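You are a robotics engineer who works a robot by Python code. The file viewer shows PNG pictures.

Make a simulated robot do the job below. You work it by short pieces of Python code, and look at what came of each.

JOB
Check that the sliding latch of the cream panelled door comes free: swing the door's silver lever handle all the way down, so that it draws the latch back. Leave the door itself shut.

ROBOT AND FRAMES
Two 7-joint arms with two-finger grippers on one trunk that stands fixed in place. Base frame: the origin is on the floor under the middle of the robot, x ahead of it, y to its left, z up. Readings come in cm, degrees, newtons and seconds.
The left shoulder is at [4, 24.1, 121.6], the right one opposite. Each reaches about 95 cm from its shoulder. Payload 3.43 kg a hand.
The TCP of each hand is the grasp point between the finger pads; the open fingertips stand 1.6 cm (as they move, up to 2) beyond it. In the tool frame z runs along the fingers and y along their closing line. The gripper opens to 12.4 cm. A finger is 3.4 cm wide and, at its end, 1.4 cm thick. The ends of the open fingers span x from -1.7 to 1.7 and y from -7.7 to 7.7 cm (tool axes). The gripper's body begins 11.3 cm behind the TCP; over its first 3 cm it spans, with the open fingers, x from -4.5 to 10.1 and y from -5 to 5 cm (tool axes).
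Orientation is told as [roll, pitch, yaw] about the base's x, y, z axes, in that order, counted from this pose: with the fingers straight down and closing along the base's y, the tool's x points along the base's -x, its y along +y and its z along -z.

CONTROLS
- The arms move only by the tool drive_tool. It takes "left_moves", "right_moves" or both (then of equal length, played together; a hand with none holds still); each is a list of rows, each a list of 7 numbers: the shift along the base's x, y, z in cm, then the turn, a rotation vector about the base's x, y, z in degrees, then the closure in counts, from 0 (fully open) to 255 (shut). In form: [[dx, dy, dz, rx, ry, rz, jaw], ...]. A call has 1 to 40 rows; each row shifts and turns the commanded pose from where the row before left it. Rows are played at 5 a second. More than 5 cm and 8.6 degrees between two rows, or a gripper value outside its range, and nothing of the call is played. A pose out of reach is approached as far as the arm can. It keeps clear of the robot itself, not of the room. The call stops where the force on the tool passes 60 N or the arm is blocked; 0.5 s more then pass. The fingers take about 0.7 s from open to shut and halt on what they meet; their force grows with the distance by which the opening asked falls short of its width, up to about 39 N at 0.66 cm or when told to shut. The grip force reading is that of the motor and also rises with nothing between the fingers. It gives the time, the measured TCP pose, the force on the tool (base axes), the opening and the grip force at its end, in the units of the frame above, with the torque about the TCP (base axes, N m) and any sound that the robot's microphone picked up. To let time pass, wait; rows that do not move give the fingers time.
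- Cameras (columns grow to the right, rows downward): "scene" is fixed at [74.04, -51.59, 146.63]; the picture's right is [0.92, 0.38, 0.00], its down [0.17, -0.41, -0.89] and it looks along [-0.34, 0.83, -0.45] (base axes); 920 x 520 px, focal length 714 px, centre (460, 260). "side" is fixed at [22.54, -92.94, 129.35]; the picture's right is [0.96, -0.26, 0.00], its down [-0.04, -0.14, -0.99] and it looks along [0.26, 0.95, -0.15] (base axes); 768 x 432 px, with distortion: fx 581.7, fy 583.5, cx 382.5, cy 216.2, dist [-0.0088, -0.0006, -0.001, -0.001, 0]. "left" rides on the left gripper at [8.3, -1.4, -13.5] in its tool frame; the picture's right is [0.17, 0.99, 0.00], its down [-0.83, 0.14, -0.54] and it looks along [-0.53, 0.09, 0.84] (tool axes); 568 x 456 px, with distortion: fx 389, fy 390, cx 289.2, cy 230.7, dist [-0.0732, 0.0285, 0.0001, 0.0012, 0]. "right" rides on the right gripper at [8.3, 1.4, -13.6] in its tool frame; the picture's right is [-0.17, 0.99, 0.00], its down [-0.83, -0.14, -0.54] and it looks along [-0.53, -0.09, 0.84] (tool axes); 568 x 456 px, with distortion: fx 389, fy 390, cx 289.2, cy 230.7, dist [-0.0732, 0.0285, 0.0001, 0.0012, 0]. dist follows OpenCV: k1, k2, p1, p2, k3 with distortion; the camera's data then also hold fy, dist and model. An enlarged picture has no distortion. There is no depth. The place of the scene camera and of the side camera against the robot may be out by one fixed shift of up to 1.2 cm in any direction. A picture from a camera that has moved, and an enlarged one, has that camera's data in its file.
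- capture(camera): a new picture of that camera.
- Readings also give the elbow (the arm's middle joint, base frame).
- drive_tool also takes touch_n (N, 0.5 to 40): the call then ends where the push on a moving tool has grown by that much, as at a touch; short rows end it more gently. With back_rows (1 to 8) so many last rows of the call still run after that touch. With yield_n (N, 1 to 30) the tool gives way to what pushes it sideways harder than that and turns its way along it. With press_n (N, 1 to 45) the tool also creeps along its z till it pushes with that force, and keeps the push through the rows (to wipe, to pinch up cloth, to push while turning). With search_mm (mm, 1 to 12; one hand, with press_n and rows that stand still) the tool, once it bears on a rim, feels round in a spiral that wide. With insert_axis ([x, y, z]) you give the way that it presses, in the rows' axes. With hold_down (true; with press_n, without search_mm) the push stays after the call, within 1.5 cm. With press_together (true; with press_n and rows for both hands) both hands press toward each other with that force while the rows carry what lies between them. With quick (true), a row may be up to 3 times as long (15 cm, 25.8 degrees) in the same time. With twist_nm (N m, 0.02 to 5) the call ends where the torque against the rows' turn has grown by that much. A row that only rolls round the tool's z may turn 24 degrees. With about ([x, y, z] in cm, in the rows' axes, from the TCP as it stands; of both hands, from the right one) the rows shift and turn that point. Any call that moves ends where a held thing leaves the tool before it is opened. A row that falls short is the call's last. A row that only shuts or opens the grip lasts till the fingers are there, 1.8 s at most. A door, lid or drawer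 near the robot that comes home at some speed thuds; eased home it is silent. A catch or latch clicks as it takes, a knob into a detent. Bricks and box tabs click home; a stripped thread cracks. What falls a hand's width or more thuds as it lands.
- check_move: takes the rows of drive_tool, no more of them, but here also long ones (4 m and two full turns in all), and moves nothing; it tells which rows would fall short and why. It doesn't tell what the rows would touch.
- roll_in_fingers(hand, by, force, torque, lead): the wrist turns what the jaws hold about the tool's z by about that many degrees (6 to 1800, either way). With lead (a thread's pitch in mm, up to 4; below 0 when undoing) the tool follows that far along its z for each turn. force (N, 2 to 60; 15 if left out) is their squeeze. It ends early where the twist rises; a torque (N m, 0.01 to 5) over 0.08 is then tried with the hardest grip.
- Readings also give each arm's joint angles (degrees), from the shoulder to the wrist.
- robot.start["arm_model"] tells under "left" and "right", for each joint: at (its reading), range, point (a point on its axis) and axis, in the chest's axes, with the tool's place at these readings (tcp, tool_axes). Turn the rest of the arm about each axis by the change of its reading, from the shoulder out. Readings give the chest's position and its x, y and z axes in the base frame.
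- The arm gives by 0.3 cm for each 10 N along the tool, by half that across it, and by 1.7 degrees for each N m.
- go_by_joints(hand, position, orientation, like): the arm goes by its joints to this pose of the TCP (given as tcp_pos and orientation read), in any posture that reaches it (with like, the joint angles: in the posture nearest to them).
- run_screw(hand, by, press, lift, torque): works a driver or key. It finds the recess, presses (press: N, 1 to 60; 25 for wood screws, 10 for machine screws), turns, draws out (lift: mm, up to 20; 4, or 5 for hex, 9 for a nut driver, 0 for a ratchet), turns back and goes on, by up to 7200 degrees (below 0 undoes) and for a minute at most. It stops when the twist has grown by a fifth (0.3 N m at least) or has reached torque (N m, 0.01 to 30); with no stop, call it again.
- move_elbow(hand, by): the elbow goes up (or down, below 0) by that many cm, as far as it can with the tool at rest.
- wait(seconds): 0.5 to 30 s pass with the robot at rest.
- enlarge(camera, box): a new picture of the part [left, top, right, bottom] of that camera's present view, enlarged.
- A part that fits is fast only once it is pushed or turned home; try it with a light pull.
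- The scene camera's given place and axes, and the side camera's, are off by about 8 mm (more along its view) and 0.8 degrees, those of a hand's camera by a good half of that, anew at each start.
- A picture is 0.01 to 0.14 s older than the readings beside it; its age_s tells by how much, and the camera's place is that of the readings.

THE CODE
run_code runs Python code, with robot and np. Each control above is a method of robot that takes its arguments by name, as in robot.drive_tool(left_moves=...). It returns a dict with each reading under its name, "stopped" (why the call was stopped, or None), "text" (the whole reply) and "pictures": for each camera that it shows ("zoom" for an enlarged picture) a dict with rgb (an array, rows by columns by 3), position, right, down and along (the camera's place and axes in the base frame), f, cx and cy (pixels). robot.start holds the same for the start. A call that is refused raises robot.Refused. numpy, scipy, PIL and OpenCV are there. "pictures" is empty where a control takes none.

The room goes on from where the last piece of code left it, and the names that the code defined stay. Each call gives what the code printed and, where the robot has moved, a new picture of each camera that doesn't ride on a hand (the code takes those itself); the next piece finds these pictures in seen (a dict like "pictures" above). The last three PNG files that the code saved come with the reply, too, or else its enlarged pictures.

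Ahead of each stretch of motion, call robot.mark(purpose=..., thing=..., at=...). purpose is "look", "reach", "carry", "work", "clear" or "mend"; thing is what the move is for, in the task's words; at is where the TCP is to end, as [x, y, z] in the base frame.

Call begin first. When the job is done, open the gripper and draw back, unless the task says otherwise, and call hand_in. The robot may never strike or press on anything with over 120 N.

Request:
begin()

```text
The code runs in /workdir/runs/start0.
t: 0.0
left_tcp_pos: [54.29, 11.39, 97.96]
left_orientation: [0.0, -0.1, 0.0]
left_wrist_force: [-0.2, -0.2, 0.0]
left_moment: [0.0, 0.0, -0.01]
left_opening: 12.41
left_grasp_force: 0.1
left_joint angles: [122.6, 17.7, -136.2, 94.8, 142.3, -67.6, 72.5]
left_elbow: [35.29, 32.97, 138.92]
right_tcp_pos: [32.72, -9.35, 119.52]
right_orientation: [0.1, 0.0, 11.0]
right_wrist_force: [-0.4, 1.0, 0.0]
right_moment: [0.0, 0.01, 0.03]
right_opening: 12.42
right_grasp_force: 0.1
right_joint angles: [113.3, 33.2, -73.8, 122.4, -102.9, 128.1, -141.1]
right_elbow: [33.01, -41.58, 135.0]
chest position: [-0.01, 0.04, 121.68]
chest axes: [[1.0, 0.0, 0.0], [0.0, 1.0, 0.0], [0.0, 0.0, 1.0]]
at 0 s; pictures: scene, side
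```

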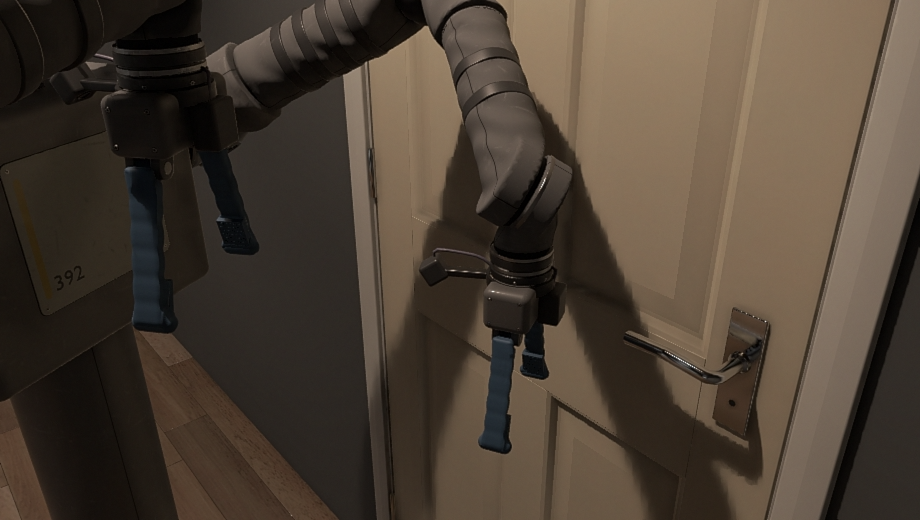

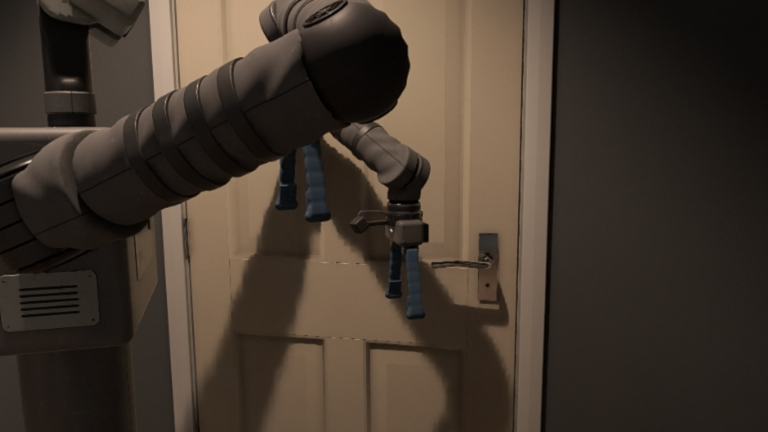

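```python
from PIL import Image
import cv2
print(robot.start.keys())
print(robot.start['arm_model'])
for k,v in robot.start['pictures'].items():
    print(k,{a:b for a,b in v.items() if a!='rgb'})
z1=robot.enlarge(camera='scene',box=[600,280,800,450])['pictures']['zoom']
z2=robot.enlarge(camera='side',box=[415,215,535,315])['pictures']['zoom']
for z in (z1,z2): print(z['rgb'].shape,{a:b for a,b in z.items() if a!='rgb'})
def sv(p,n,g=0.7):
    im=(255*(p['rgb']/255.)**g).astype(np.uint8)
    Image.fromarray(im).save(n)
sv(z1,'z1.png');sv(z2,'z2.png')
l=robot.capture(camera='left')['pictures']['left'];sv(l,'l.png')
```

```text
dict_keys(['stopped', 'text', 't', 'left_tcp_pos', 'left_orientation', 'left_wrist_force', 'left_moment', 'left_opening', 'left_grasp_force', 'left_joint angles', 'left_elbow', 'right_tcp_pos', 'right_orientation', 'right_wrist_force', 'right_moment', 'right_opening', 'right_grasp_force', 'right_joint angles', 'right_elbow', 'chest position', 'chest axes', 'pictures', 'arm_model'])
{'left': {'at': [122.55, 17.72, -136.16, 94.77, 142.29, -67.63, 72.48], 'range': [[-66.0, 170.0], [-23.0, 147.0], [-147.0, 147.0], [2.0, 144.0], [-164.0, 164.0], [-164.0, 164.0], [-172.0, 172.0]], 'point': [[4.0, 16.83, 0.0], [4.0, 24.12, 0.0], [12.82, 27.47, 5.63], [35.18, 33.21, 17.23], [43.11, 26.72, 12.99], [54.36, 11.27, 0.88], [54.36, 11.27, -4.62]], 'axis': [[0.0, -1.0, 0.0], [-0.5381, 0.0, 0.8429], [-0.8029, -0.3044, -0.5125], [0.1876, 0.6871, -0.7019], [-0.497, 0.6828, 0.5355], [-0.8258, -0.2608, 0.5], [-0.0002, 0.0, 1.0]], 'slides': [False, False, False, False, False, False, False], 'tcp': [54.37, 11.27, -23.62], 'tool_axes': [[-1.0, -0.0002, -0.0002], [-0.0002, 1.0, 0.0], [0.0002, 0.0, -1.0]]}, 'right': {'at': [113.33, 33.24, -73.81, 122.44, -102.95, 128.08, -141.07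], 'range': [[-66.0, 170.0], [-23.0, 147.0], [-147.0, 147.0], [2.0, 144.0], [-164.0, 164.0], [-164.0, 164.0], [-172.0, 172.0]], 'point': [[4.0, -16.84, 0.0], [4.0, -24.13, 0.0], [12.44, -30.15, 3.64], [33.3, -41.69, 13.58], [34.91, -31.44, 17.52], [32.71, -9.45, 22.36], [32.71, -9.44, 16.86]], 'axis': [[0.0, -1.0, 0.0], [0.396, 0.0, -0.9183], [0.768, -0.5481, 0.3312], [-0.5206, -0.2332, 0.8213], [-0.0972, 0.9719, 0.2143], [-0.6634, 0.5582, -0.4983], [-0.0011, 0.002, -1.0]], 'slides': [False, False, False, False, False, False, False], 'tcp': [32.68, -9.4, -2.14], 'tool_axes': [[-0.9816, -0.1911, 0.0007], [-0.1911, 0.9816, 0.0022], [-0.0011, 0.002, -1.0]]}}
scene {'position': array([ 74.04, -51.59, 146.63]), 'right': array([0.9238, 0.3829, 0.    ]), 'down': array([ 0.1714, -0.4135, -0.8942]), 'along': array([-0.3424,  0.8261, -0.4476]), 'f': 714.3, 'cx': 460.0, 'cy': 260.0, 'age_s': 0.079}
right {'position': array([ 24.23,  -9.58, 132.98]), 'right': array([-0.0258,  0.9997,  0.0015]), 'down': array([0.8419, 0.021 , 0.5392]), 'along': array([ 0.539 ,  0.0151, -0.8421]), 'f': 389.0, 'cx': 289.2, 'cy': 230.7, 'fy': 390.0, 'dist': array([-0.0732,  0.0285,  0.0001,  0.0012,  0.    ]), 'model': 'radial', 'age_s': 0.091}
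left {'position': array([ 45.99,   9.9 , 111.5 ]), 'right': array([-1.653e-01,  9.862e-01, -2.000e-04]), 'down': array([0.8305, 0.1393, 0.5393]), 'along': array([ 0.5319,  0.0889, -0.8422]), 'f': 389.0, 'cx': 289.2, 'cy': 230.7, 'fy': 390.0, 'dist': array([-0.0732,  0.0285,  0.0001,  0.0012,  0.    ]), 'model': 'radial', 'age_s': 0.065}
side {'position': array([ 22.54, -92.94, 129.35]), 'right': array([ 0.9648, -0.2628,  0.    ]), 'down': array([-0.0392, -0.1438, -0.9888]), 'along': array([ 0.2599,  0.9541, -0.149 ]), 'f': 581.7, 'cx': 382.5, 'cy': 216.2, 'fy': 583.5, 'dist': array([-0.0088, -0.0006, -0.001 , -0.001 ,  0.    ]), 'model': 'radial', 'age_s': 0.082}
(520, 920, 3) {'position': array([ 74.04, -51.59, 146.63]), 'right': array([0.9238, 0.3829, 0.    ]), 'down': array([ 0.1714, -0.4135, -0.8942]), 'along': array([-0.3424,  0.8261, -0.4476]), 'f': 2185.1, 'cx': -274.1, 'cy': -61.2, 'age_s': 0.079}
(435, 768, 3) {'position': array([ 22.54, -92.94, 129.35]), 'right': array([ 0.9648, -0.2628,  0.    ]), 'down': array([-0.0392, -0.1438, -0.9888]), 'along': array([ 0.2599,  0.9541, -0.149 ]), 'f': 2532.6, 'cx': -19.6, 'cy': 5.3, 'age_s': 0.082}
at 0 s; pictures: z1.png, z2.png, l.png
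```

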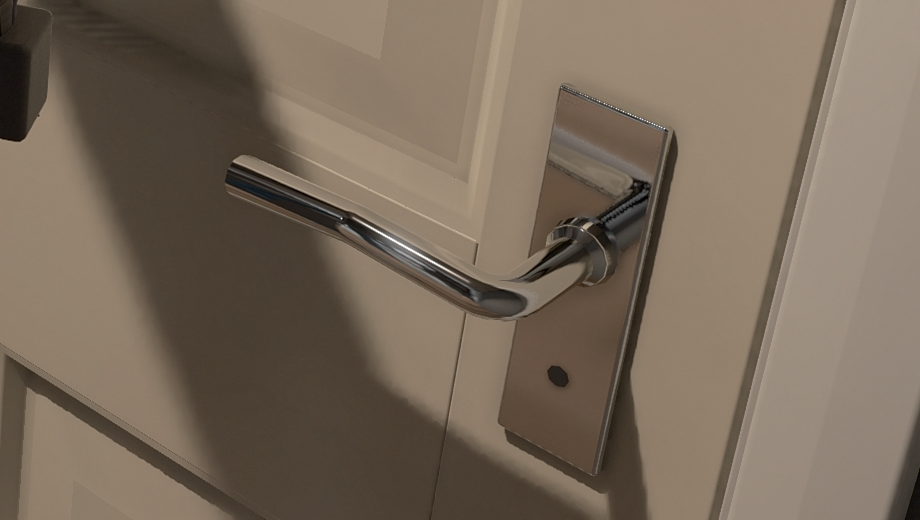

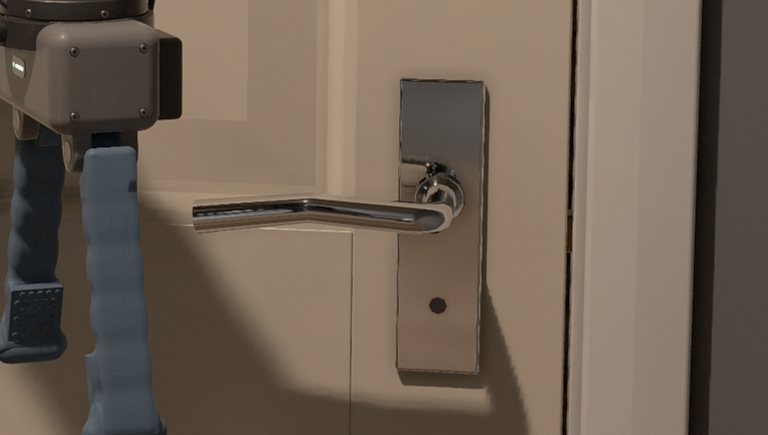

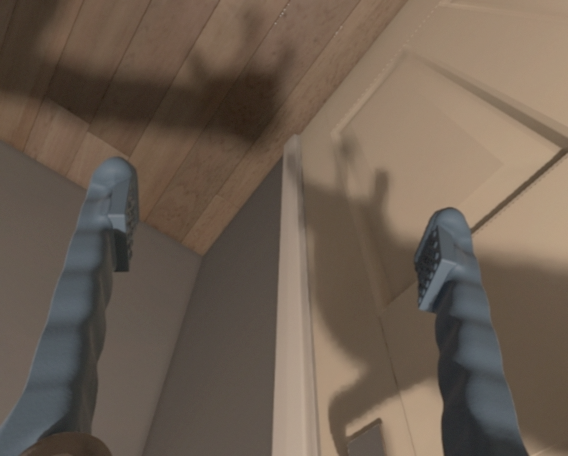

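```python
def ray(p,uv):
    if 'dist' in p:
        K=np.array([[p['f'],0,p['cx']],[0,p['fy'],p['cy']],[0,0,1]])
        x,y=cv2.undistortPoints(np.array([[uv]],float),K,np.array(p['dist']))[0,0]
    else:
        x=(uv[0]-p['cx'])/p['f'];y=(uv[1]-p['cy'])/p.get('fy',p['f'])
    d=x*np.array(p['right'])+y*np.array(p['down'])+np.array(p['along'])
    return np.array(p['position']),d/np.linalg.norm(d)
def tri(*obs):
    A=np.zeros((3,3));b=np.zeros(3);rs=[ray(p,uv) for p,uv in obs]
    for o,d in rs:
        M=np.eye(3)-np.outer(d,d);A+=M;b+=M@o
    X=np.linalg.solve(A,b)
    return X,[float(np.linalg.norm(np.cross(X-o,d))) for o,d in rs]
def proj(p,X):
    v=np.array(X,float)-p['position'];c=np.array([v@p['right'],v@p['down'],v@p['along']])
    if 'dist' in p:
        K=np.array([[p['f'],0,p['cx']],[0,p['fy'],p['cy']],[0,0,1]])
        return cv2.projectPoints(c[None],np.zeros(3),np.zeros(3),K,np.array(p['dist']))[0][0,0]
    return np.array([p['cx']+p['f']*c[0]/c[2],p['cy']+p.get('fy',p['f'])*c[1]/c[2]])
np.set_printoptions(precision=2,suppress=True)
P={'TL':((561,85),(401,79)),'TR':((668,129),(484,81)),'BL':((499,423),(397,369)),'BR':((595,474),(478,373)),'key':((558,376),(438,305)),'tip':((231,175),(193,216)),'kink':((345,224),(305,211)),'bend':((505,300),(435,218)),'rose':((580,252),(440,195)),'joint':((477,241),(353,232))}
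for k,(a,b) in P.items(): print(k,*tri((z1,a),(z2,b)))
S=robot.start['pictures']
sv(S['right'],'r.png')
z3=robot.enlarge(camera='scene',box=[340,120,800,520])['pictures']['zoom'];sv(z3,'z3.png')
z4=robot.enlarge(camera='side',box=[170,200,560,430])['pictures']['zoom'];sv(z4,'z4.png')
```

```text
TL [ 75.82  22.45 106.78] [0.08557019616109882, 0.08557019616105872]
TR [ 79.45  20.57 106.84] [0.0968317078656208, 0.09683170786557364]
BL [75.98 22.34 91.71] [0.049173834480313504, 0.04917383448034823]
BR [79.6  20.53 91.75] [0.0705495987199598, 0.07054959871997209]
key [77.65 21.28 95.24] [0.05186174151801808, 0.051861741518014134]
tip [ 64.72  22.1  100.48] [0.05055646335662134, 0.05055646335661151]
kink [ 69.41  19.24 101.13] [0.11137919331513332, 0.11137919331510915]
bend [ 75.26  16.96 100.91] [0.07818926121368884, 0.07818926121369758]
rose [ 77.48  21.01 100.99] [0.02936669159940825, 0.02936669159939382]
joint [74.   23.82 98.7 ] [0.09442886530868064, 0.09442886530868243]
at 0 s; pictures: r.png, z3.png, z4.png
```

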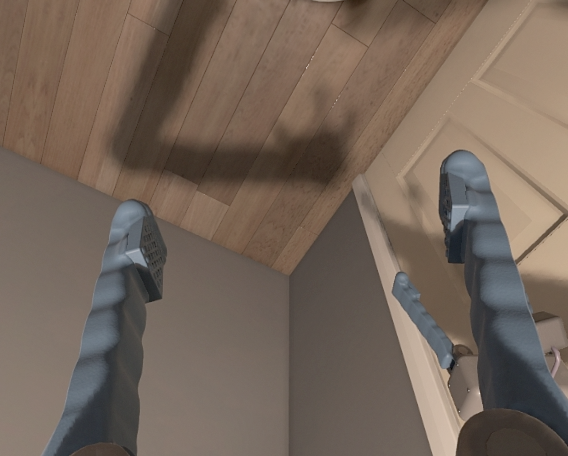

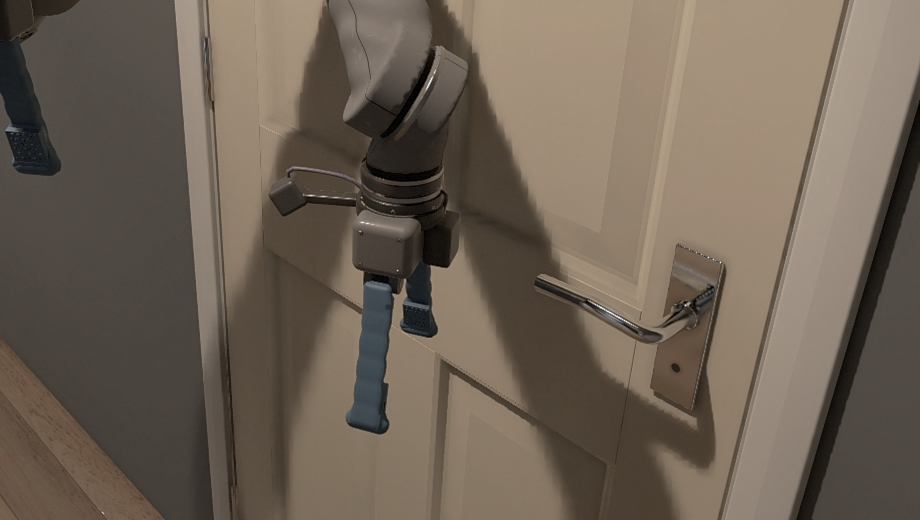

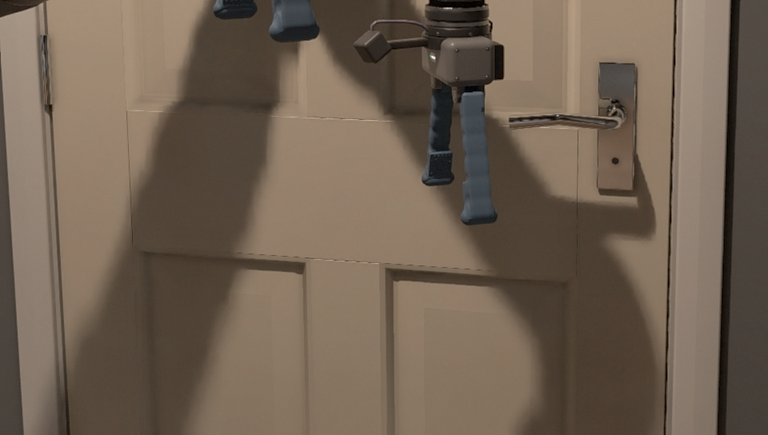

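```python
Q={'railTL':((260,126),(128,111)),'railBL':((264,248),(133,248)),'railBR':((616,464),(576,279)),'panelTL':((441,358),(386,267)),'panelTR':((607,464),(567,283)),'hingeT':((206,38),(44,36)),'hingeB':((211,101),(48,106)),'ftipA':((367,429),(479,221)),'ftipB':((420,333),(438,184))}
R={}
for k,(a,b) in Q.items():
    R[k]=tri((z3,a),(z4,b));print(k,*R[k])
d=R['railBR'][0]-R['railBL'][0];print(d,np.degrees(np.arctan2(d[1],d[0])))
d=np.array([74,23.82,98.7])-R['railTL'][0];print(d,np.degrees(np.arctan2(d[1],d[0])))
for X in ([54.29,11.39-6.9,97.96-1.6],[54.29,11.39+6.9,97.96-1.6]): print(X,proj(z3,X),proj(z4,X))
for k in ('BL','BR'): print(k,proj(l,tri((z1,P[k][0]),(z2,P[k][1]))[0]))
# floor line
for p,uvs in ((l,[(303,130),(408,0)]),(S['right'],[(364,172),(488,0)])):
    F=[]
    for uv in uvs:
        o,dd=ray(p,uv);F.append(o-dd*o[2]/dd[2])
    d=F[0]-F[1];print(F,np.degrees(np.arctan2(d[1],d[0])))
z5=robot.enlarge(camera='left',box=[300,376,400,456])['pictures']['zoom'];sv(z5,'z5.png')
z6=robot.enlarge(camera='side',box=[490,240,550,290])['pictures']['zoom'];sv(z6,'z6.png')
z7=robot.enlarge(camera='scene',box=[460,330,570,465])['pictures']['zoom'];sv(z7,'z7.png')
```

```text
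railTL [23.07 49.98 98.15] [0.0467305030192503, 0.046730503019256416]
railBL [23.1  49.79 79.72] [0.14394307268358145, 0.14394307268357479]
railBR [74.32 24.36 80.02] [0.1353203138144816, 0.13532031381447454]
panelTL [53.32 34.67 79.79] [0.03588246383787155, 0.035882463837859556]
panelTR [73.44 24.86 79.36] [0.059364474778673446, 0.05936447477870381]
hingeT [ 13.01  54.58 107.63] [0.06870517164153062, 0.06870517164151915]
hingeB [13.04 54.91 98.35] [0.06765302467954364, 0.06765302467956028]
ftipA [55.1   3.43 95.47] [0.1530533985901996, 0.15305339859018918]
ftipB [55.16 17.91 95.08] [0.020725162124003316, 0.020725162123986837]
[ 51.22 -25.42   0.3 ] -26.39813414402133
[ 50.93 -26.16   0.55] -27.18185128491612
[54.29, 4.49, 96.36] [361.65 407.76] [468.71 210.48]
[54.29, 18.29, 96.36] [412.86 317.26] [429.52 172.32]
BL [372.21 412.13]
BR [342.4  432.95]
[array([81.24, 19.87,  0.  ]), array([43.6 , 39.75,  0.  ])] -27.835288003268204
[array([82.82, 19.92,  0.  ]), array([25.3 , 50.64,  0.  ])] -28.10464664343289
at 0 s; pictures: z5.png, z6.png, z7.png
```

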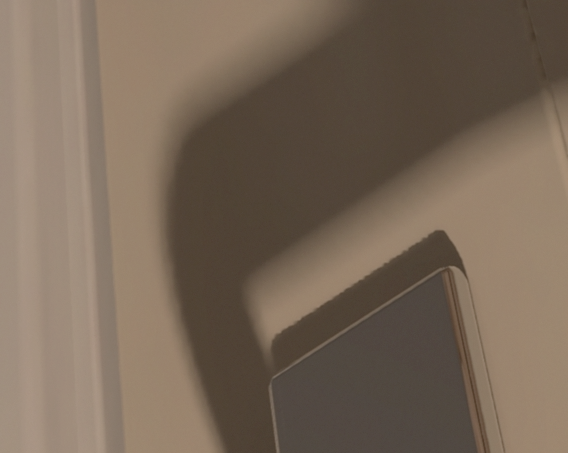

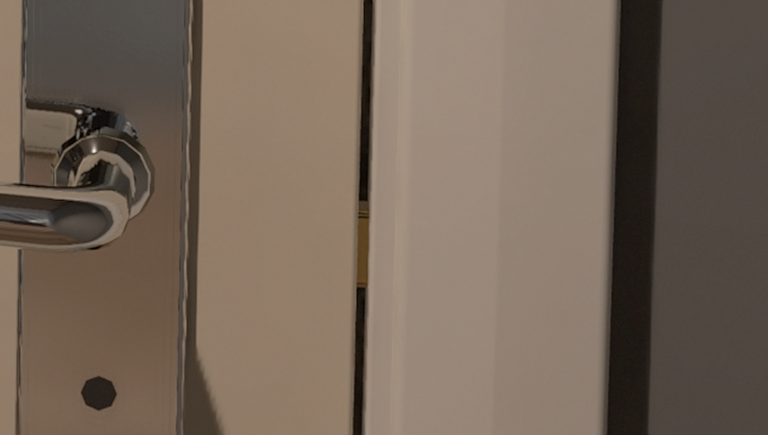

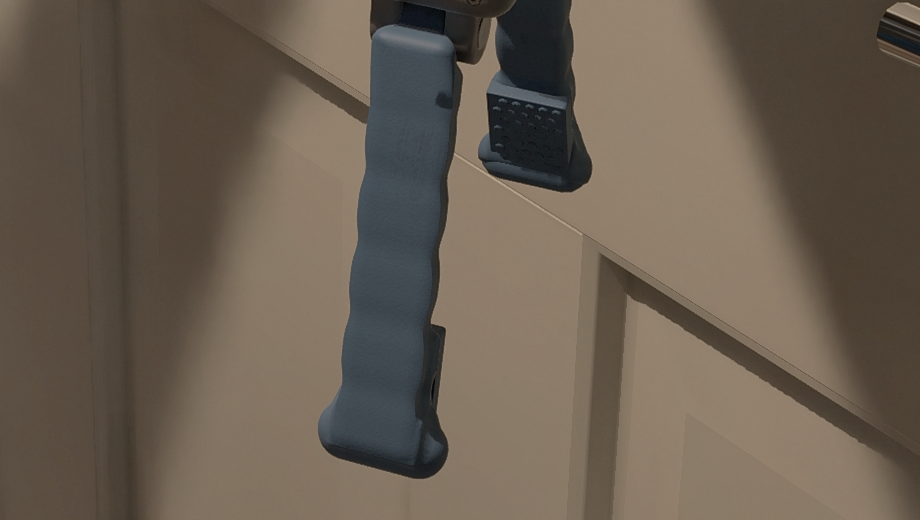

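```python
from scipy.spatial.transform import Rotation as Rot
from scipy.optimize import least_squares
AM=robot.start['arm_model']['left'];CH=np.array(robot.start['chest position'])
def fk(q):
    Rm=np.eye(3);t=np.zeros(3);pts=[]
    for i in range(7):
        p=np.array(AM['point'][i]);a=np.array(AM['axis'][i]);a=a/np.linalg.norm(a)
        pts.append(Rm@p+t+CH)
        r=Rot.from_rotvec(a*np.radians(q[i]-AM['at'][i])).as_matrix()
        t=t+Rm@(p-r@p);Rm=Rm@r
    return Rm@np.array(AM['tcp'])+t+CH,Rm@np.array(AM['tool_axes']).T,np.array(pts)
R0=np.diag([-1.,1,-1])
def ori2R(o): return Rot.from_euler('xyz',o,degrees=True).as_matrix()@R0
def R2ori(Rm): return Rot.from_matrix(Rm@R0.T).as_euler('xyz',degrees=True)
def ik(p,Rm,q0):
    q=np.array(q0,float)
    for it in range(30):
        def err(q):
            pp,RR,_=fk(q);return np.r_[p-pp,20*Rot.from_matrix(Rm@RR.T).as_rotvec()]
        e=err(q)
        if np.linalg.norm(e)<1e-3:break
        J=np.array([(e-err(q+np.eye(7)[i]*.01))/.01 for i in range(7)]).T
        dq=J.T@np.linalg.solve(J@J.T+1e-4*np.eye(6),e)
        q=np.clip(q+np.clip(dq,-5,5),np.array(AM['range'])[:,0],np.array(AM['range'])[:,1])
    return q,np.linalg.norm(err(q))
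yaw=-27.4
u=np.array([np.cos(np.radians(yaw)),np.sin(np.radians(yaw)),0]);n=np.array([-u[1],u[0],0]);Z=np.array([0,0,1.])
off=np.array([-.85,.7,1.1])
for k,uv in (('BL',(448,268)),('BR',(272,378))):
    X=tri((z1,P[k][0]),(z2,P[k][1]))[0]+off;print(k,proj(z5,X),uv)
piv=np.array([77.6,21.4,101.0])+off
doorn=(np.array([74,23.82,98.7])+off)@n
print('door n',doorn,'piv',piv,piv@n)
G=piv-8.8*u-5.4*n-0.1*Z;print('G',G)
p0=np.array(robot.start['left_tcp_pos']);Rs=ori2R(robot.start['left_orientation'])
for phi in (45,60,75,90):
    Rg=ori2R([phi,0,yaw]);pre=G-7*Rg[:,2]
    rv=Rot.from_matrix(Rg@Rs.T).as_rotvec()
    q=AM['at'];print('phi',phi,Rg[:,2])
    for s in np.linspace(0,1,15): q,e=ik(p0+s*(pre-p0),Rot.from_rotvec(rv*s).as_matrix()@Rs,q)
    print(' pre',q,round(e,2),doorn-fk(q)[2][3:]@n)
    q,e=ik(G,Rg,q);print(' g',q,round(e,2),doorn-fk(q)[2][3:]@n)
    rows=[list(np.r_[pre-p0,np.degrees(rv),100]),list(np.r_[G-pre,0,0,0,100])];pl=G
    for a in range(5,61,5):
        r=Rot.from_rotvec(-n*np.radians(a)).as_matrix();pp=piv+r@(G-piv)
        q,e=ik(pp,r@Rg,q);rows.append(list(np.r_[pp-pl,-5*n,255]));pl=pp
        if a%30==0:print(' ',a,pp,q,round(e,2),doorn-fk(q)[2][3:]@n)
    c=robot.check_move(left_moves=rows);print(c)
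```

```text
BL [474.98 242.41] (448, 268)
BR [302.47 360.44] (272, 378)
door n 55.43284750048331 piv [ 76.75  22.1  102.1 ] 54.94105349367508
G [ 66.45  21.36 102.  ]
phi 45 [ 0.33  0.63 -0.71]
 pre [ 126.7    -2.7  -144.84   81.87  130.49  -91.08   64.01] 0.0 [21.1  22.58 28.17 24.28]
 g [ 120.5     1.38 -147.     80.32  122.17  -86.83   63.09] 0.0 [17.73 18.51 23.22 19.33]
  30 [67.54 20.79 97.61] [ 118.21    7.99 -147.     97.3    85.56  -76.18  104.43] 0.0 [13.74 15.74 23.22 19.33]
  60 [70.44 19.29 94.43] [ 106.28   10.45 -146.7    98.02   56.96  -89.22  146.2 ] 0.0 [11.36 13.99 23.22 19.33]
{'stopped': None, 'text': 'every row is in reach', 'every row is in reach': '', 'pictures': {}}
phi 60 [ 0.4   0.77 -0.5 ]
 pre [ 122.16  -10.3  -147.     82.02  126.13 -101.28   78.37] 0.0 [24.88 26.97 33.17 28.41]
 g [ 115.9    -3.02 -147.     80.44  116.23 -100.3    77.6 ] 0.0 [19.73 21.21 27.11 22.35]
  30 [67.54 20.79 97.61] [ 111.91    0.63 -147.     90.23   93.53  -95.69  114.81] 0.0 [17.2  19.44 27.11 22.35]
  60 [70.44 19.29 94.43] [ 101.79    1.21 -147.     86.89   75.76 -103.38  150.4 ] 0.0 [16.21 18.65 27.11 22.35]
{'stopped': None, 'text': 'every row is in reach', 'every row is in reach': '', 'pictures': {}}
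phi 75 [ 0.44  0.86 -0.26]
 pre [ 112.89  -14.1  -147.     78.7   124.24 -120.31   94.33] 0.0 [26.18 28.86 36.32 31.01]
 g [ 108.93   -5.98 -147.     77.84  113.85 -118.02   91.28] 0.0 [20.86 22.76 29.56 24.25]
  30 [67.54 20.79 97.61] [ 103.27   -4.76 -147.     79.07  102.04 -116.23  123.73] 0.0 [19.78 21.96 29.56 24.25]
  60 [70.44 19.29 94.43] [  94.52   -5.95 -147.     70.3    91.01 -117.07  151.97] 0.0 [20.29 22.18 29.56 24.24]
{'stopped': None, 'text': 'every row is in reach', 'every row is in reach': '', 'pictures': {}}
phi 90 [ 0.46  0.89 -0.  ]
 pre [ 100.82  -15.11 -147.     71.9   127.31 -146.07  112.74] 0.01 [26.07 28.97 37.4  31.9 ]
 g [  99.1    -5.58 -144.23   72.54  114.61 -143.32  107.26] 0.0 [20.25 22.44 30.39 24.89]
  30 [67.54 20.79 97.61] [  92.56   -8.66 -147.     63.34  109.68 -137.37  132.21] 0.0 [21.95 23.57 30.39 24.89]
  60 [70.44 19.29 94.43] [  83.03  -12.68 -147.     44.64   99.7  -129.26  149.06] 0.0 [24.75 25.31 30.39 24.89]
{'stopped': None, 'text': 'every row is in reach', 'every row is in reach': '', 'pictures': {}}
at 0 s; pictures: scene, side
```

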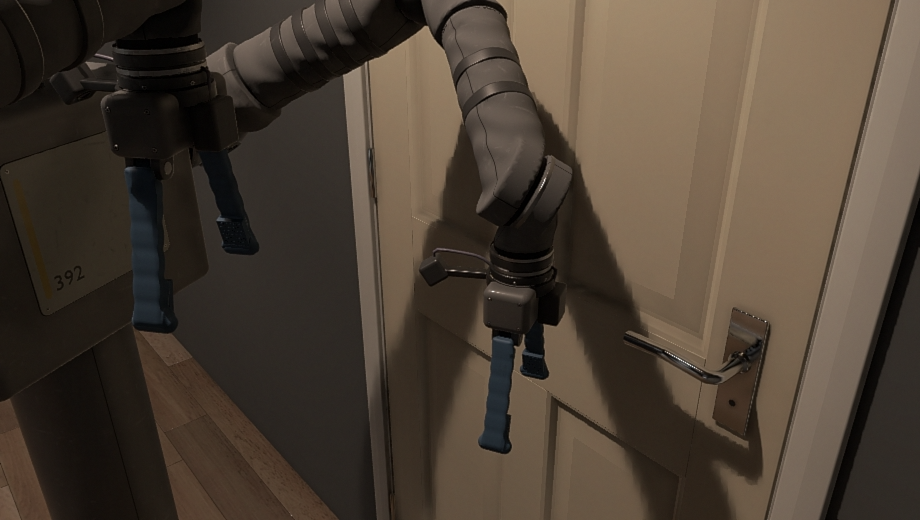

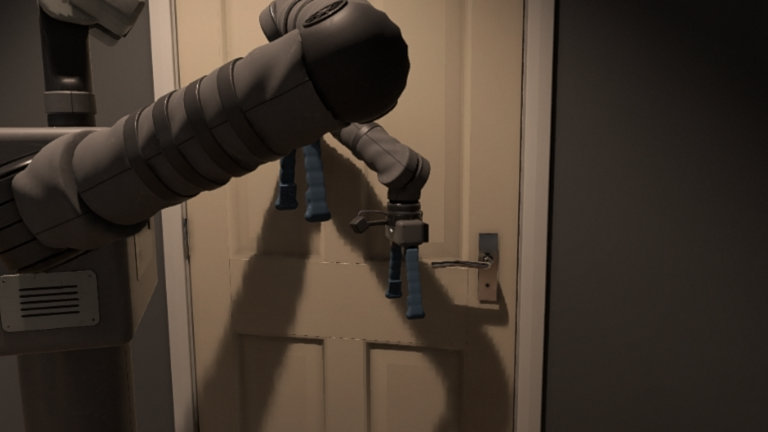

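```python
phi=60
Rg=ori2R([phi,0,yaw]);pre=G-7*Rg[:,2]
def seg(pa,Ra,pb,Rb,N,ja,jb):
    s=(1-np.cos(np.linspace(0,np.pi,N+1)))/2
    rv=np.degrees(Rot.from_matrix(Rb@Ra.T).as_rotvec())
    return [[float(x) for x in np.r_[(pb-pa)*(s[i+1]-s[i]),rv*(s[i+1]-s[i]),round(ja+(jb-ja)*s[i+1])]] for i in range(N)]
rows=seg(p0,Rs,pre,Rg,15,0,140)
print(robot.check_move(left_moves=rows)['text'])
robot.mark(purpose='reach',thing="the door's silver lever handle",at=[float(x) for x in G])
r=robot.drive_tool(left_moves=rows);print(r['text'])
print('clear',doorn-fk(r['left_joint angles'])[2][3:]@n)
l1=robot.capture(camera='left')['pictures']['left'];sv(l1,'l1.png')
a1=robot.enlarge(camera='scene',box=[560,250,800,430])['pictures']['zoom'];sv(a1,'a1.png')
b1=robot.enlarge(camera='side',box=[400,205,540,305])['pictures']['zoom'];sv(b1,'b1.png')
```

```text
every row is in reach
t: 3.5
left_tcp_pos: [63.71, 15.7, 105.64]
left_orientation: [59.9, 0.3, -27.2]
left_wrist_force: [-0.2, -0.1, 0.3]
left_moment: [0.0, 0.04, 0.01]
left_opening: 5.56
left_grasp_force: 0.0
left_joint angles: [112.6, 0.1, -129.7, 81.3, 121.5, -124.2, 88.6]
left_elbow: [38.41, 21.64, 133.81]
right_tcp_pos: [32.73, -9.36, 119.52]
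right_orientation: [0.1, 0.0, 11.0]
right_wrist_force: [0.4, 0.5, 0.1]
right_moment: [-0.03, -0.03, 0.03]
right_opening: 12.42
right_grasp_force: 0.1
right_joint angles: [113.3, 33.2, -73.8, 122.4, -103.0, 128.1, -141.1]
right_elbow: [33.01, -41.58, 135.0]
left joints allow a turn about the tool's z of: [280.0, -90.0]
chest position: [0.0, 0.03, 121.68]
chest axes: [[1.0, 0.0, -0.0001], [0.0, 1.0, 0.0001], [0.0001, -0.0001, 1.0]]
clear [18.3  22.03 33.31 28.54]
at 3 s; pictures: scene, side, l1.png, a1.png, b1.png
```

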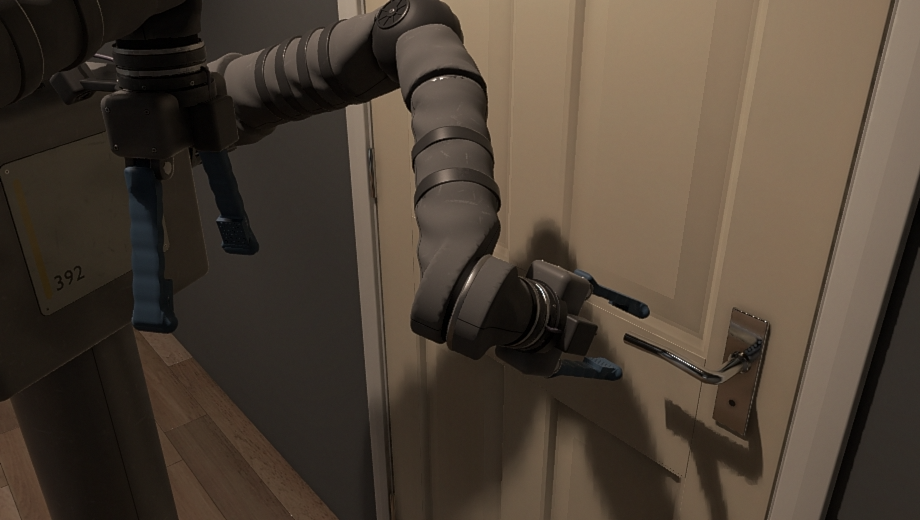

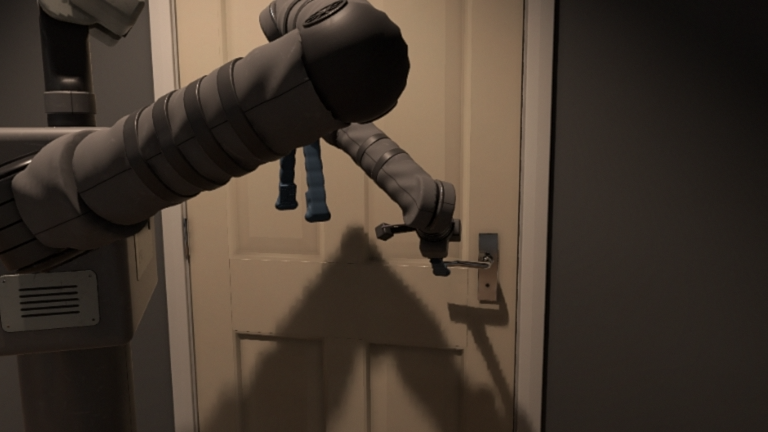

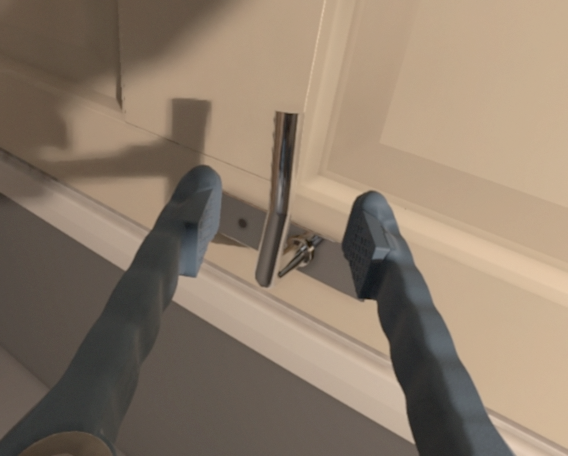

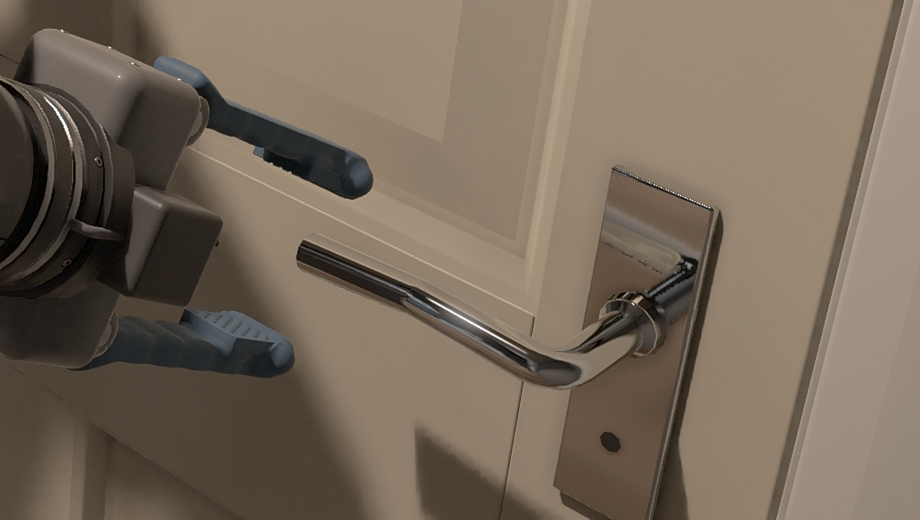

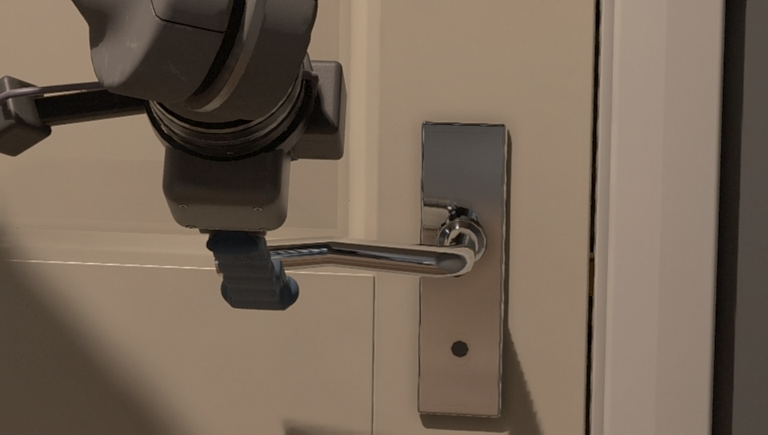

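```python
l2=robot.enlarge(camera='left',box=[160,100,410,310])['pictures']['zoom']
W={k:tri((z1,a),(z2,b))[0]+off for k,(a,b) in P.items()}
pc=np.array(r['left_tcp_pos']);Rc=ori2R(r['left_orientation'])
def ov(p,name,pts,sc=1):
    im=(255*(p['rgb']/255.)**.7).astype(np.uint8).copy()
    im=cv2.resize(im,None,fx=sc,fy=sc,interpolation=cv2.INTER_CUBIC)
    for k,X in pts.items():
        q=proj(p,X)*sc;cv2.circle(im,(int(q[0]),int(q[1])),3,(255,0,0),-1);cv2.putText(im,k,(int(q[0])+4,int(q[1])),0,.4,(0,255,0))
    Image.fromarray(im).save(name)
F={f'{i}{j}':pc+Rc@np.array([x,y,1.8]) for i,x in enumerate((-1.7,1.7)) for j,y in enumerate((-3.5,3.5))}
ov(l2,'l2.png',{**W,**F,'G':G},2)
def sh(p): 
    p=dict(p);p['position']=p['position']+off;return p
ov(sh(a1),'a1.png',{**W,**F,'G':G});ov(sh(b1),'b1.png',{**W,**F,'G':G})
```

```text
at 3 s; pictures: l2.png, a1.png, b1.png
```

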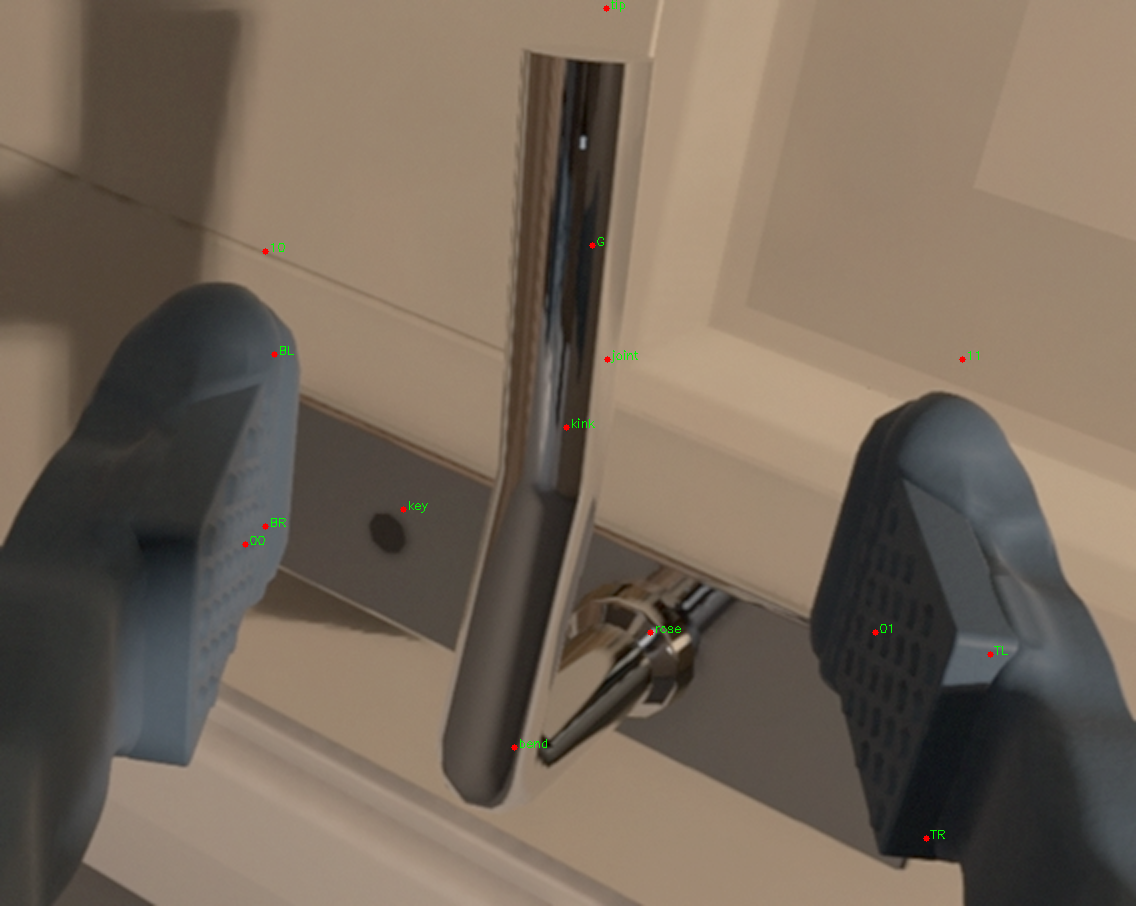

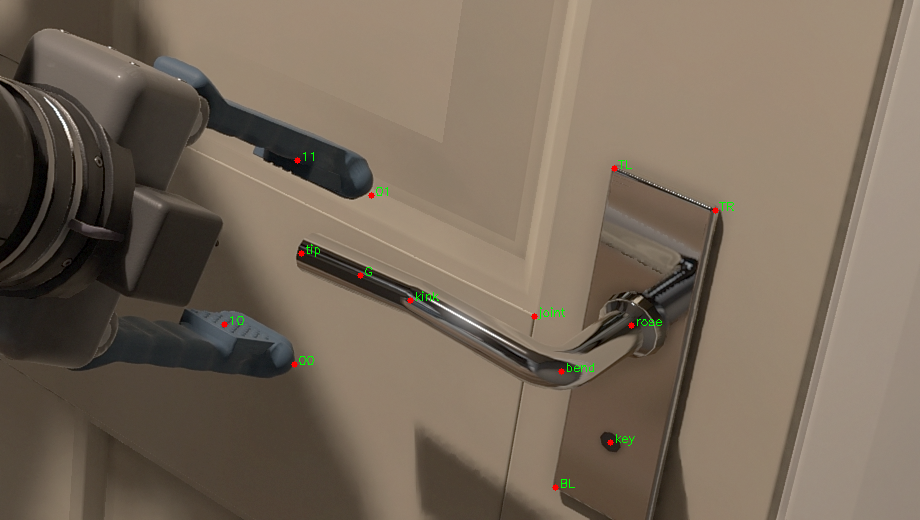

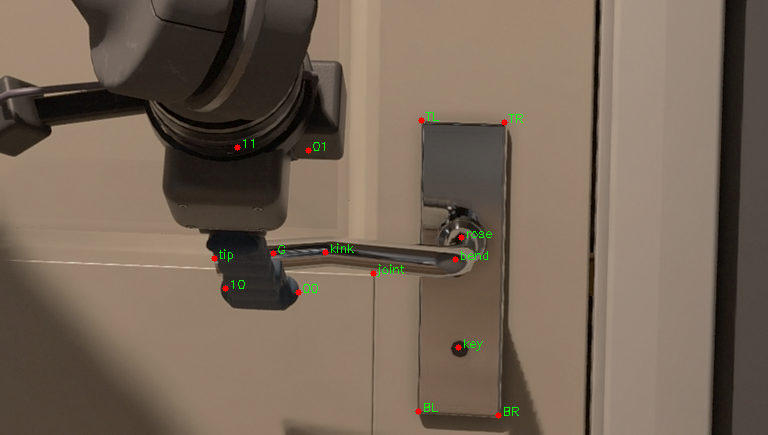

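```python
Rg2=Rg@Rot.from_euler('z',-3.5,degrees=True).as_matrix()
G2=G+0.1*Rg[:,2]
rows=seg(pre,Rg,G2,Rg2,7,140,170)
rows+= [[0,0,0,0,0,0,200],[0,0,0,0,0,0,255],[0,0,0,0,0,0,255],[0,0,0,0,0,0,255]]
robot.mark(purpose='reach',thing="the door's silver lever handle",at=[float(x) for x in G2])
r=robot.drive_tool(left_moves=rows);print(r['text'])
def rep(r):
    f=np.array(r['left_wrist_force']);m=np.array(r['left_moment']);p=np.array(r['left_tcp_pos'])-piv
    Rm=ori2R(r['left_orientation']);rv=np.degrees(Rot.from_matrix(Rm@Rg2.T).as_rotvec())
    print('stopped',r['stopped'])
    print('pos u,n,z',np.array([p@u,p@n,p[2]]),'radius %.2f angle %.1f'%(np.hypot(p@u,p[2]),np.degrees(np.arctan2(-p[2],-p@u))),'turn u,-n,z',np.array([rv@u,-rv@n,rv[2]]))
    rad=p-(p@n)*n;rad/=np.linalg.norm(rad);tan=np.cross(-n,rad)
    print('F rad,tan,n',np.array([f@rad,f@tan,f@n]),'M rad,tan,-n',np.array([m@rad,m@tan,-m@n]),'pivot torque %.2f'%(-(m+np.cross(p/100,f))@n),'open',r['left_opening'],r['left_grasp_force'])
    print('clear',doorn-fk(r['left_joint angles'])[2][3:]@n)
rep(r);print(G2)
l1=robot.capture(camera='left')['pictures']['left'];sv(l1,'l1.png')
a2=robot.enlarge(camera='scene',box=[560,250,800,430])['pictures']['zoom'];sv(a2,'a1.png')
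b2=robot.enlarge(camera='side',box=[400,205,540,305])['pictures']['zoom'];sv(b2,'b1.png')
```

```text
t: 6.5
left_tcp_pos: [66.73, 21.24, 101.9]
left_orientation: [59.7, -3.0, -25.7]
left_wrist_force: [-0.6, -1.6, 0.7]
left_mean force: [-0.01, -0.71, -0.13]
left_moment: [0.02, 0.06, -0.02]
left_opening: 0.88
left_grasp_force: 38.9
left_joint angles: [105.9, 7.9, -127.5, 80.1, 109.7, -122.4, 88.3]
left_elbow: [39.6, 26.97, 129.43]
right_tcp_pos: [32.73, -9.36, 119.52]
right_orientation: [0.1, 0.0, 11.0]
right_wrist_force: [0.0, -0.4, 0.5]
right_mean force: [-0.04, 0.18, -0.07]
right_moment: [0.01, -0.02, -0.01]
right_opening: 12.42
right_grasp_force: 0.1
right_joint angles: [113.3, 33.2, -73.8, 122.4, -102.9, 128.1, -141.1]
right_elbow: [33.01, -41.58, 135.0]
left joints allow a turn about the tool's z of: [270.0, -90.0]
chest position: [0.0, 0.04, 121.68]
chest axes: [[1.0, 0.0, -0.0001], [0.0, 1.0, 0.0], [0.0001, 0.0, 1.0]]
stopped None
pos u,n,z [-8.5  -5.37 -0.2 ] radius 8.50 angle 1.3 turn u,-n,z [-0.25 -0.02 -0.06]
F rad,tan,n [-0.22 -0.7  -1.7 ] M rad,tan,-n [ 0.01  0.02 -0.06] pivot torque -0.12 open 0.88 38.9
clear [13.41 16.35 26.94 22.19]
[ 66.49  21.43 101.95]
at 7 s; pictures: scene, side, l1.png, a1.png, b1.png
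```

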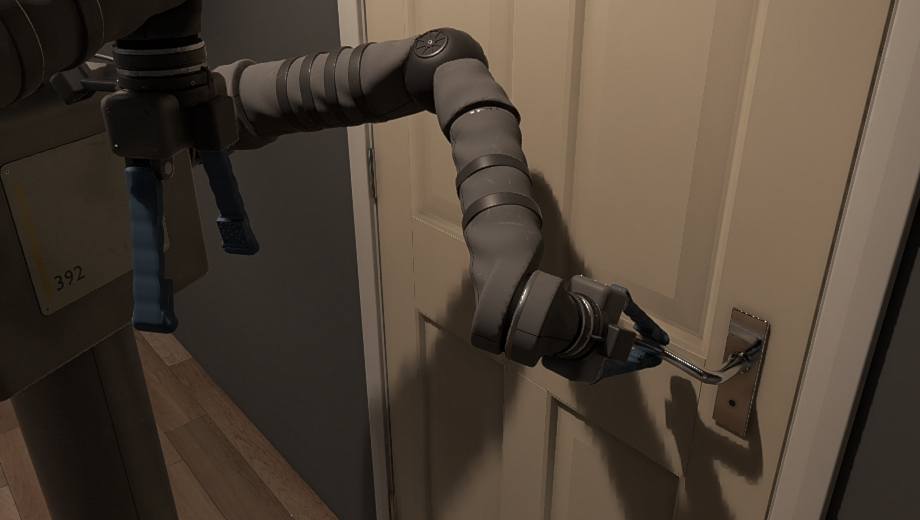

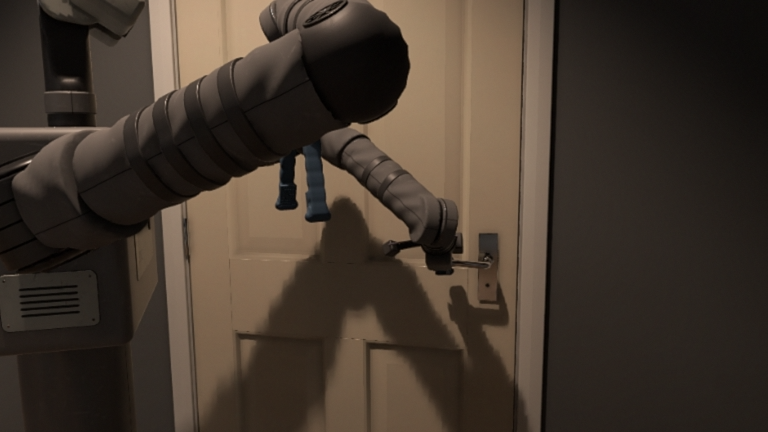

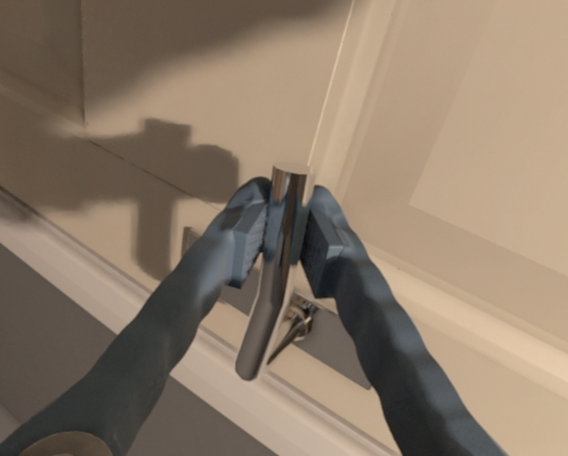

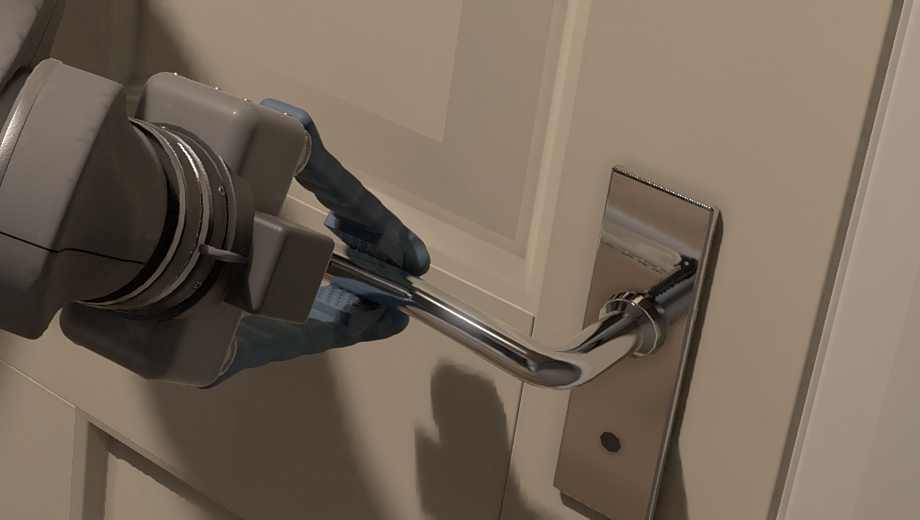

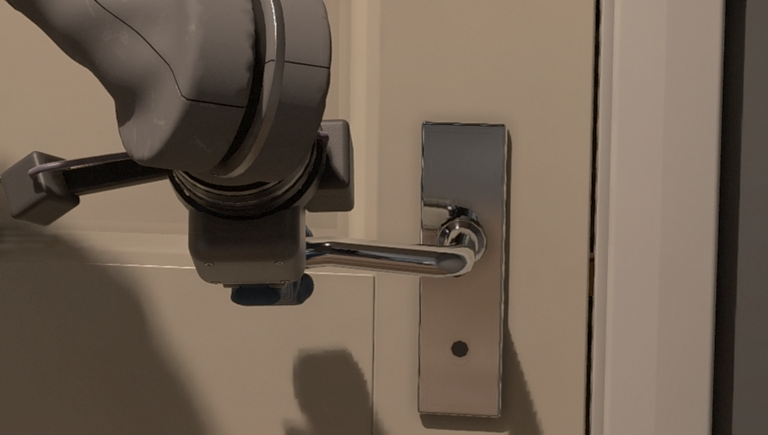

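```python
lat0=robot.enlarge(camera='side',box=[490,240,550,290])['pictures']['zoom']
pg=np.array(r['left_tcp_pos']);Rgr=ori2R(r['left_orientation'])
def arc(a): return piv+Rot.from_rotvec(-n*np.radians(a)).apply(pg-piv)
robot.mark(purpose='work',thing="the door's silver lever handle",at=[float(x) for x in arc(27)])
rows=[[0,0,0,*[float(x) for x in -n*a],255] for a in [1,2,3,3,3,3,3,3,3,3]]
r=robot.drive_tool(left_moves=rows,about=[float(x) for x in piv-pg],touch_n=28);print(r['text']);rep(r)
def pics():
    a=robot.enlarge(camera='scene',box=[560,280,800,460])['pictures']['zoom'];sv(a,'a1.png')
    b=robot.enlarge(camera='side',box=[430,225,550,305])['pictures']['zoom'];sv(b,'b1.png')
    c=robot.enlarge(camera='side',box=[490,240,550,290])['pictures']['zoom'];sv(c,'c1.png')
    return a,b,c
A1=pics()
```

```text
t: 8.9
left_tcp_pos: [67.29, 20.83, 98.18]
left_orientation: [59.1, -29.6, -25.3]
left_wrist_force: [-2.3, -0.2, 1.2]
left_moment: [0.0, 0.05, 0.03]
left_opening: 0.88
left_grasp_force: 38.4
left_joint angles: [101.3, 12.7, -126.9, 89.6, 90.1, -117.5, 114.9]
left_elbow: [40.03, 29.66, 126.95]
right_tcp_pos: [32.7, -9.35, 119.53]
right_orientation: [0.1, 0.0, 11.0]
right_wrist_force: [-0.4, -0.7, 0.2]
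right_moment: [-0.02, -0.01, 0.02]
right_opening: 12.42
right_grasp_force: 0.1
right_joint angles: [113.3, 33.2, -73.8, 122.4, -102.9, 128.1, -141.1]
right_elbow: [33.01, -41.58, 135.0]
left joints allow a turn about the tool's z of: [280.0, -50.0]
chest position: [-0.03, 0.04, 121.68]
chest axes: [[1.0, 0.0, 0.0002], [0.0, 1.0, 0.0], [-0.0002, 0.0, 1.0]]
stopped None
pos u,n,z [-7.81 -5.48 -3.92] radius 8.74 angle 26.6 turn u,-n,z [ 0.07 26.58  0.1 ]
F rad,tan,n [ 1.2  -1.95 -1.24] M rad,tan,-n [ 0.01 -0.04 -0.04] pivot torque -0.21 open 0.88 38.4
clear [10.62 14.53 27.08 22.31]
at 9 s; pictures: scene, side, a1.png, b1.png, c1.png
```

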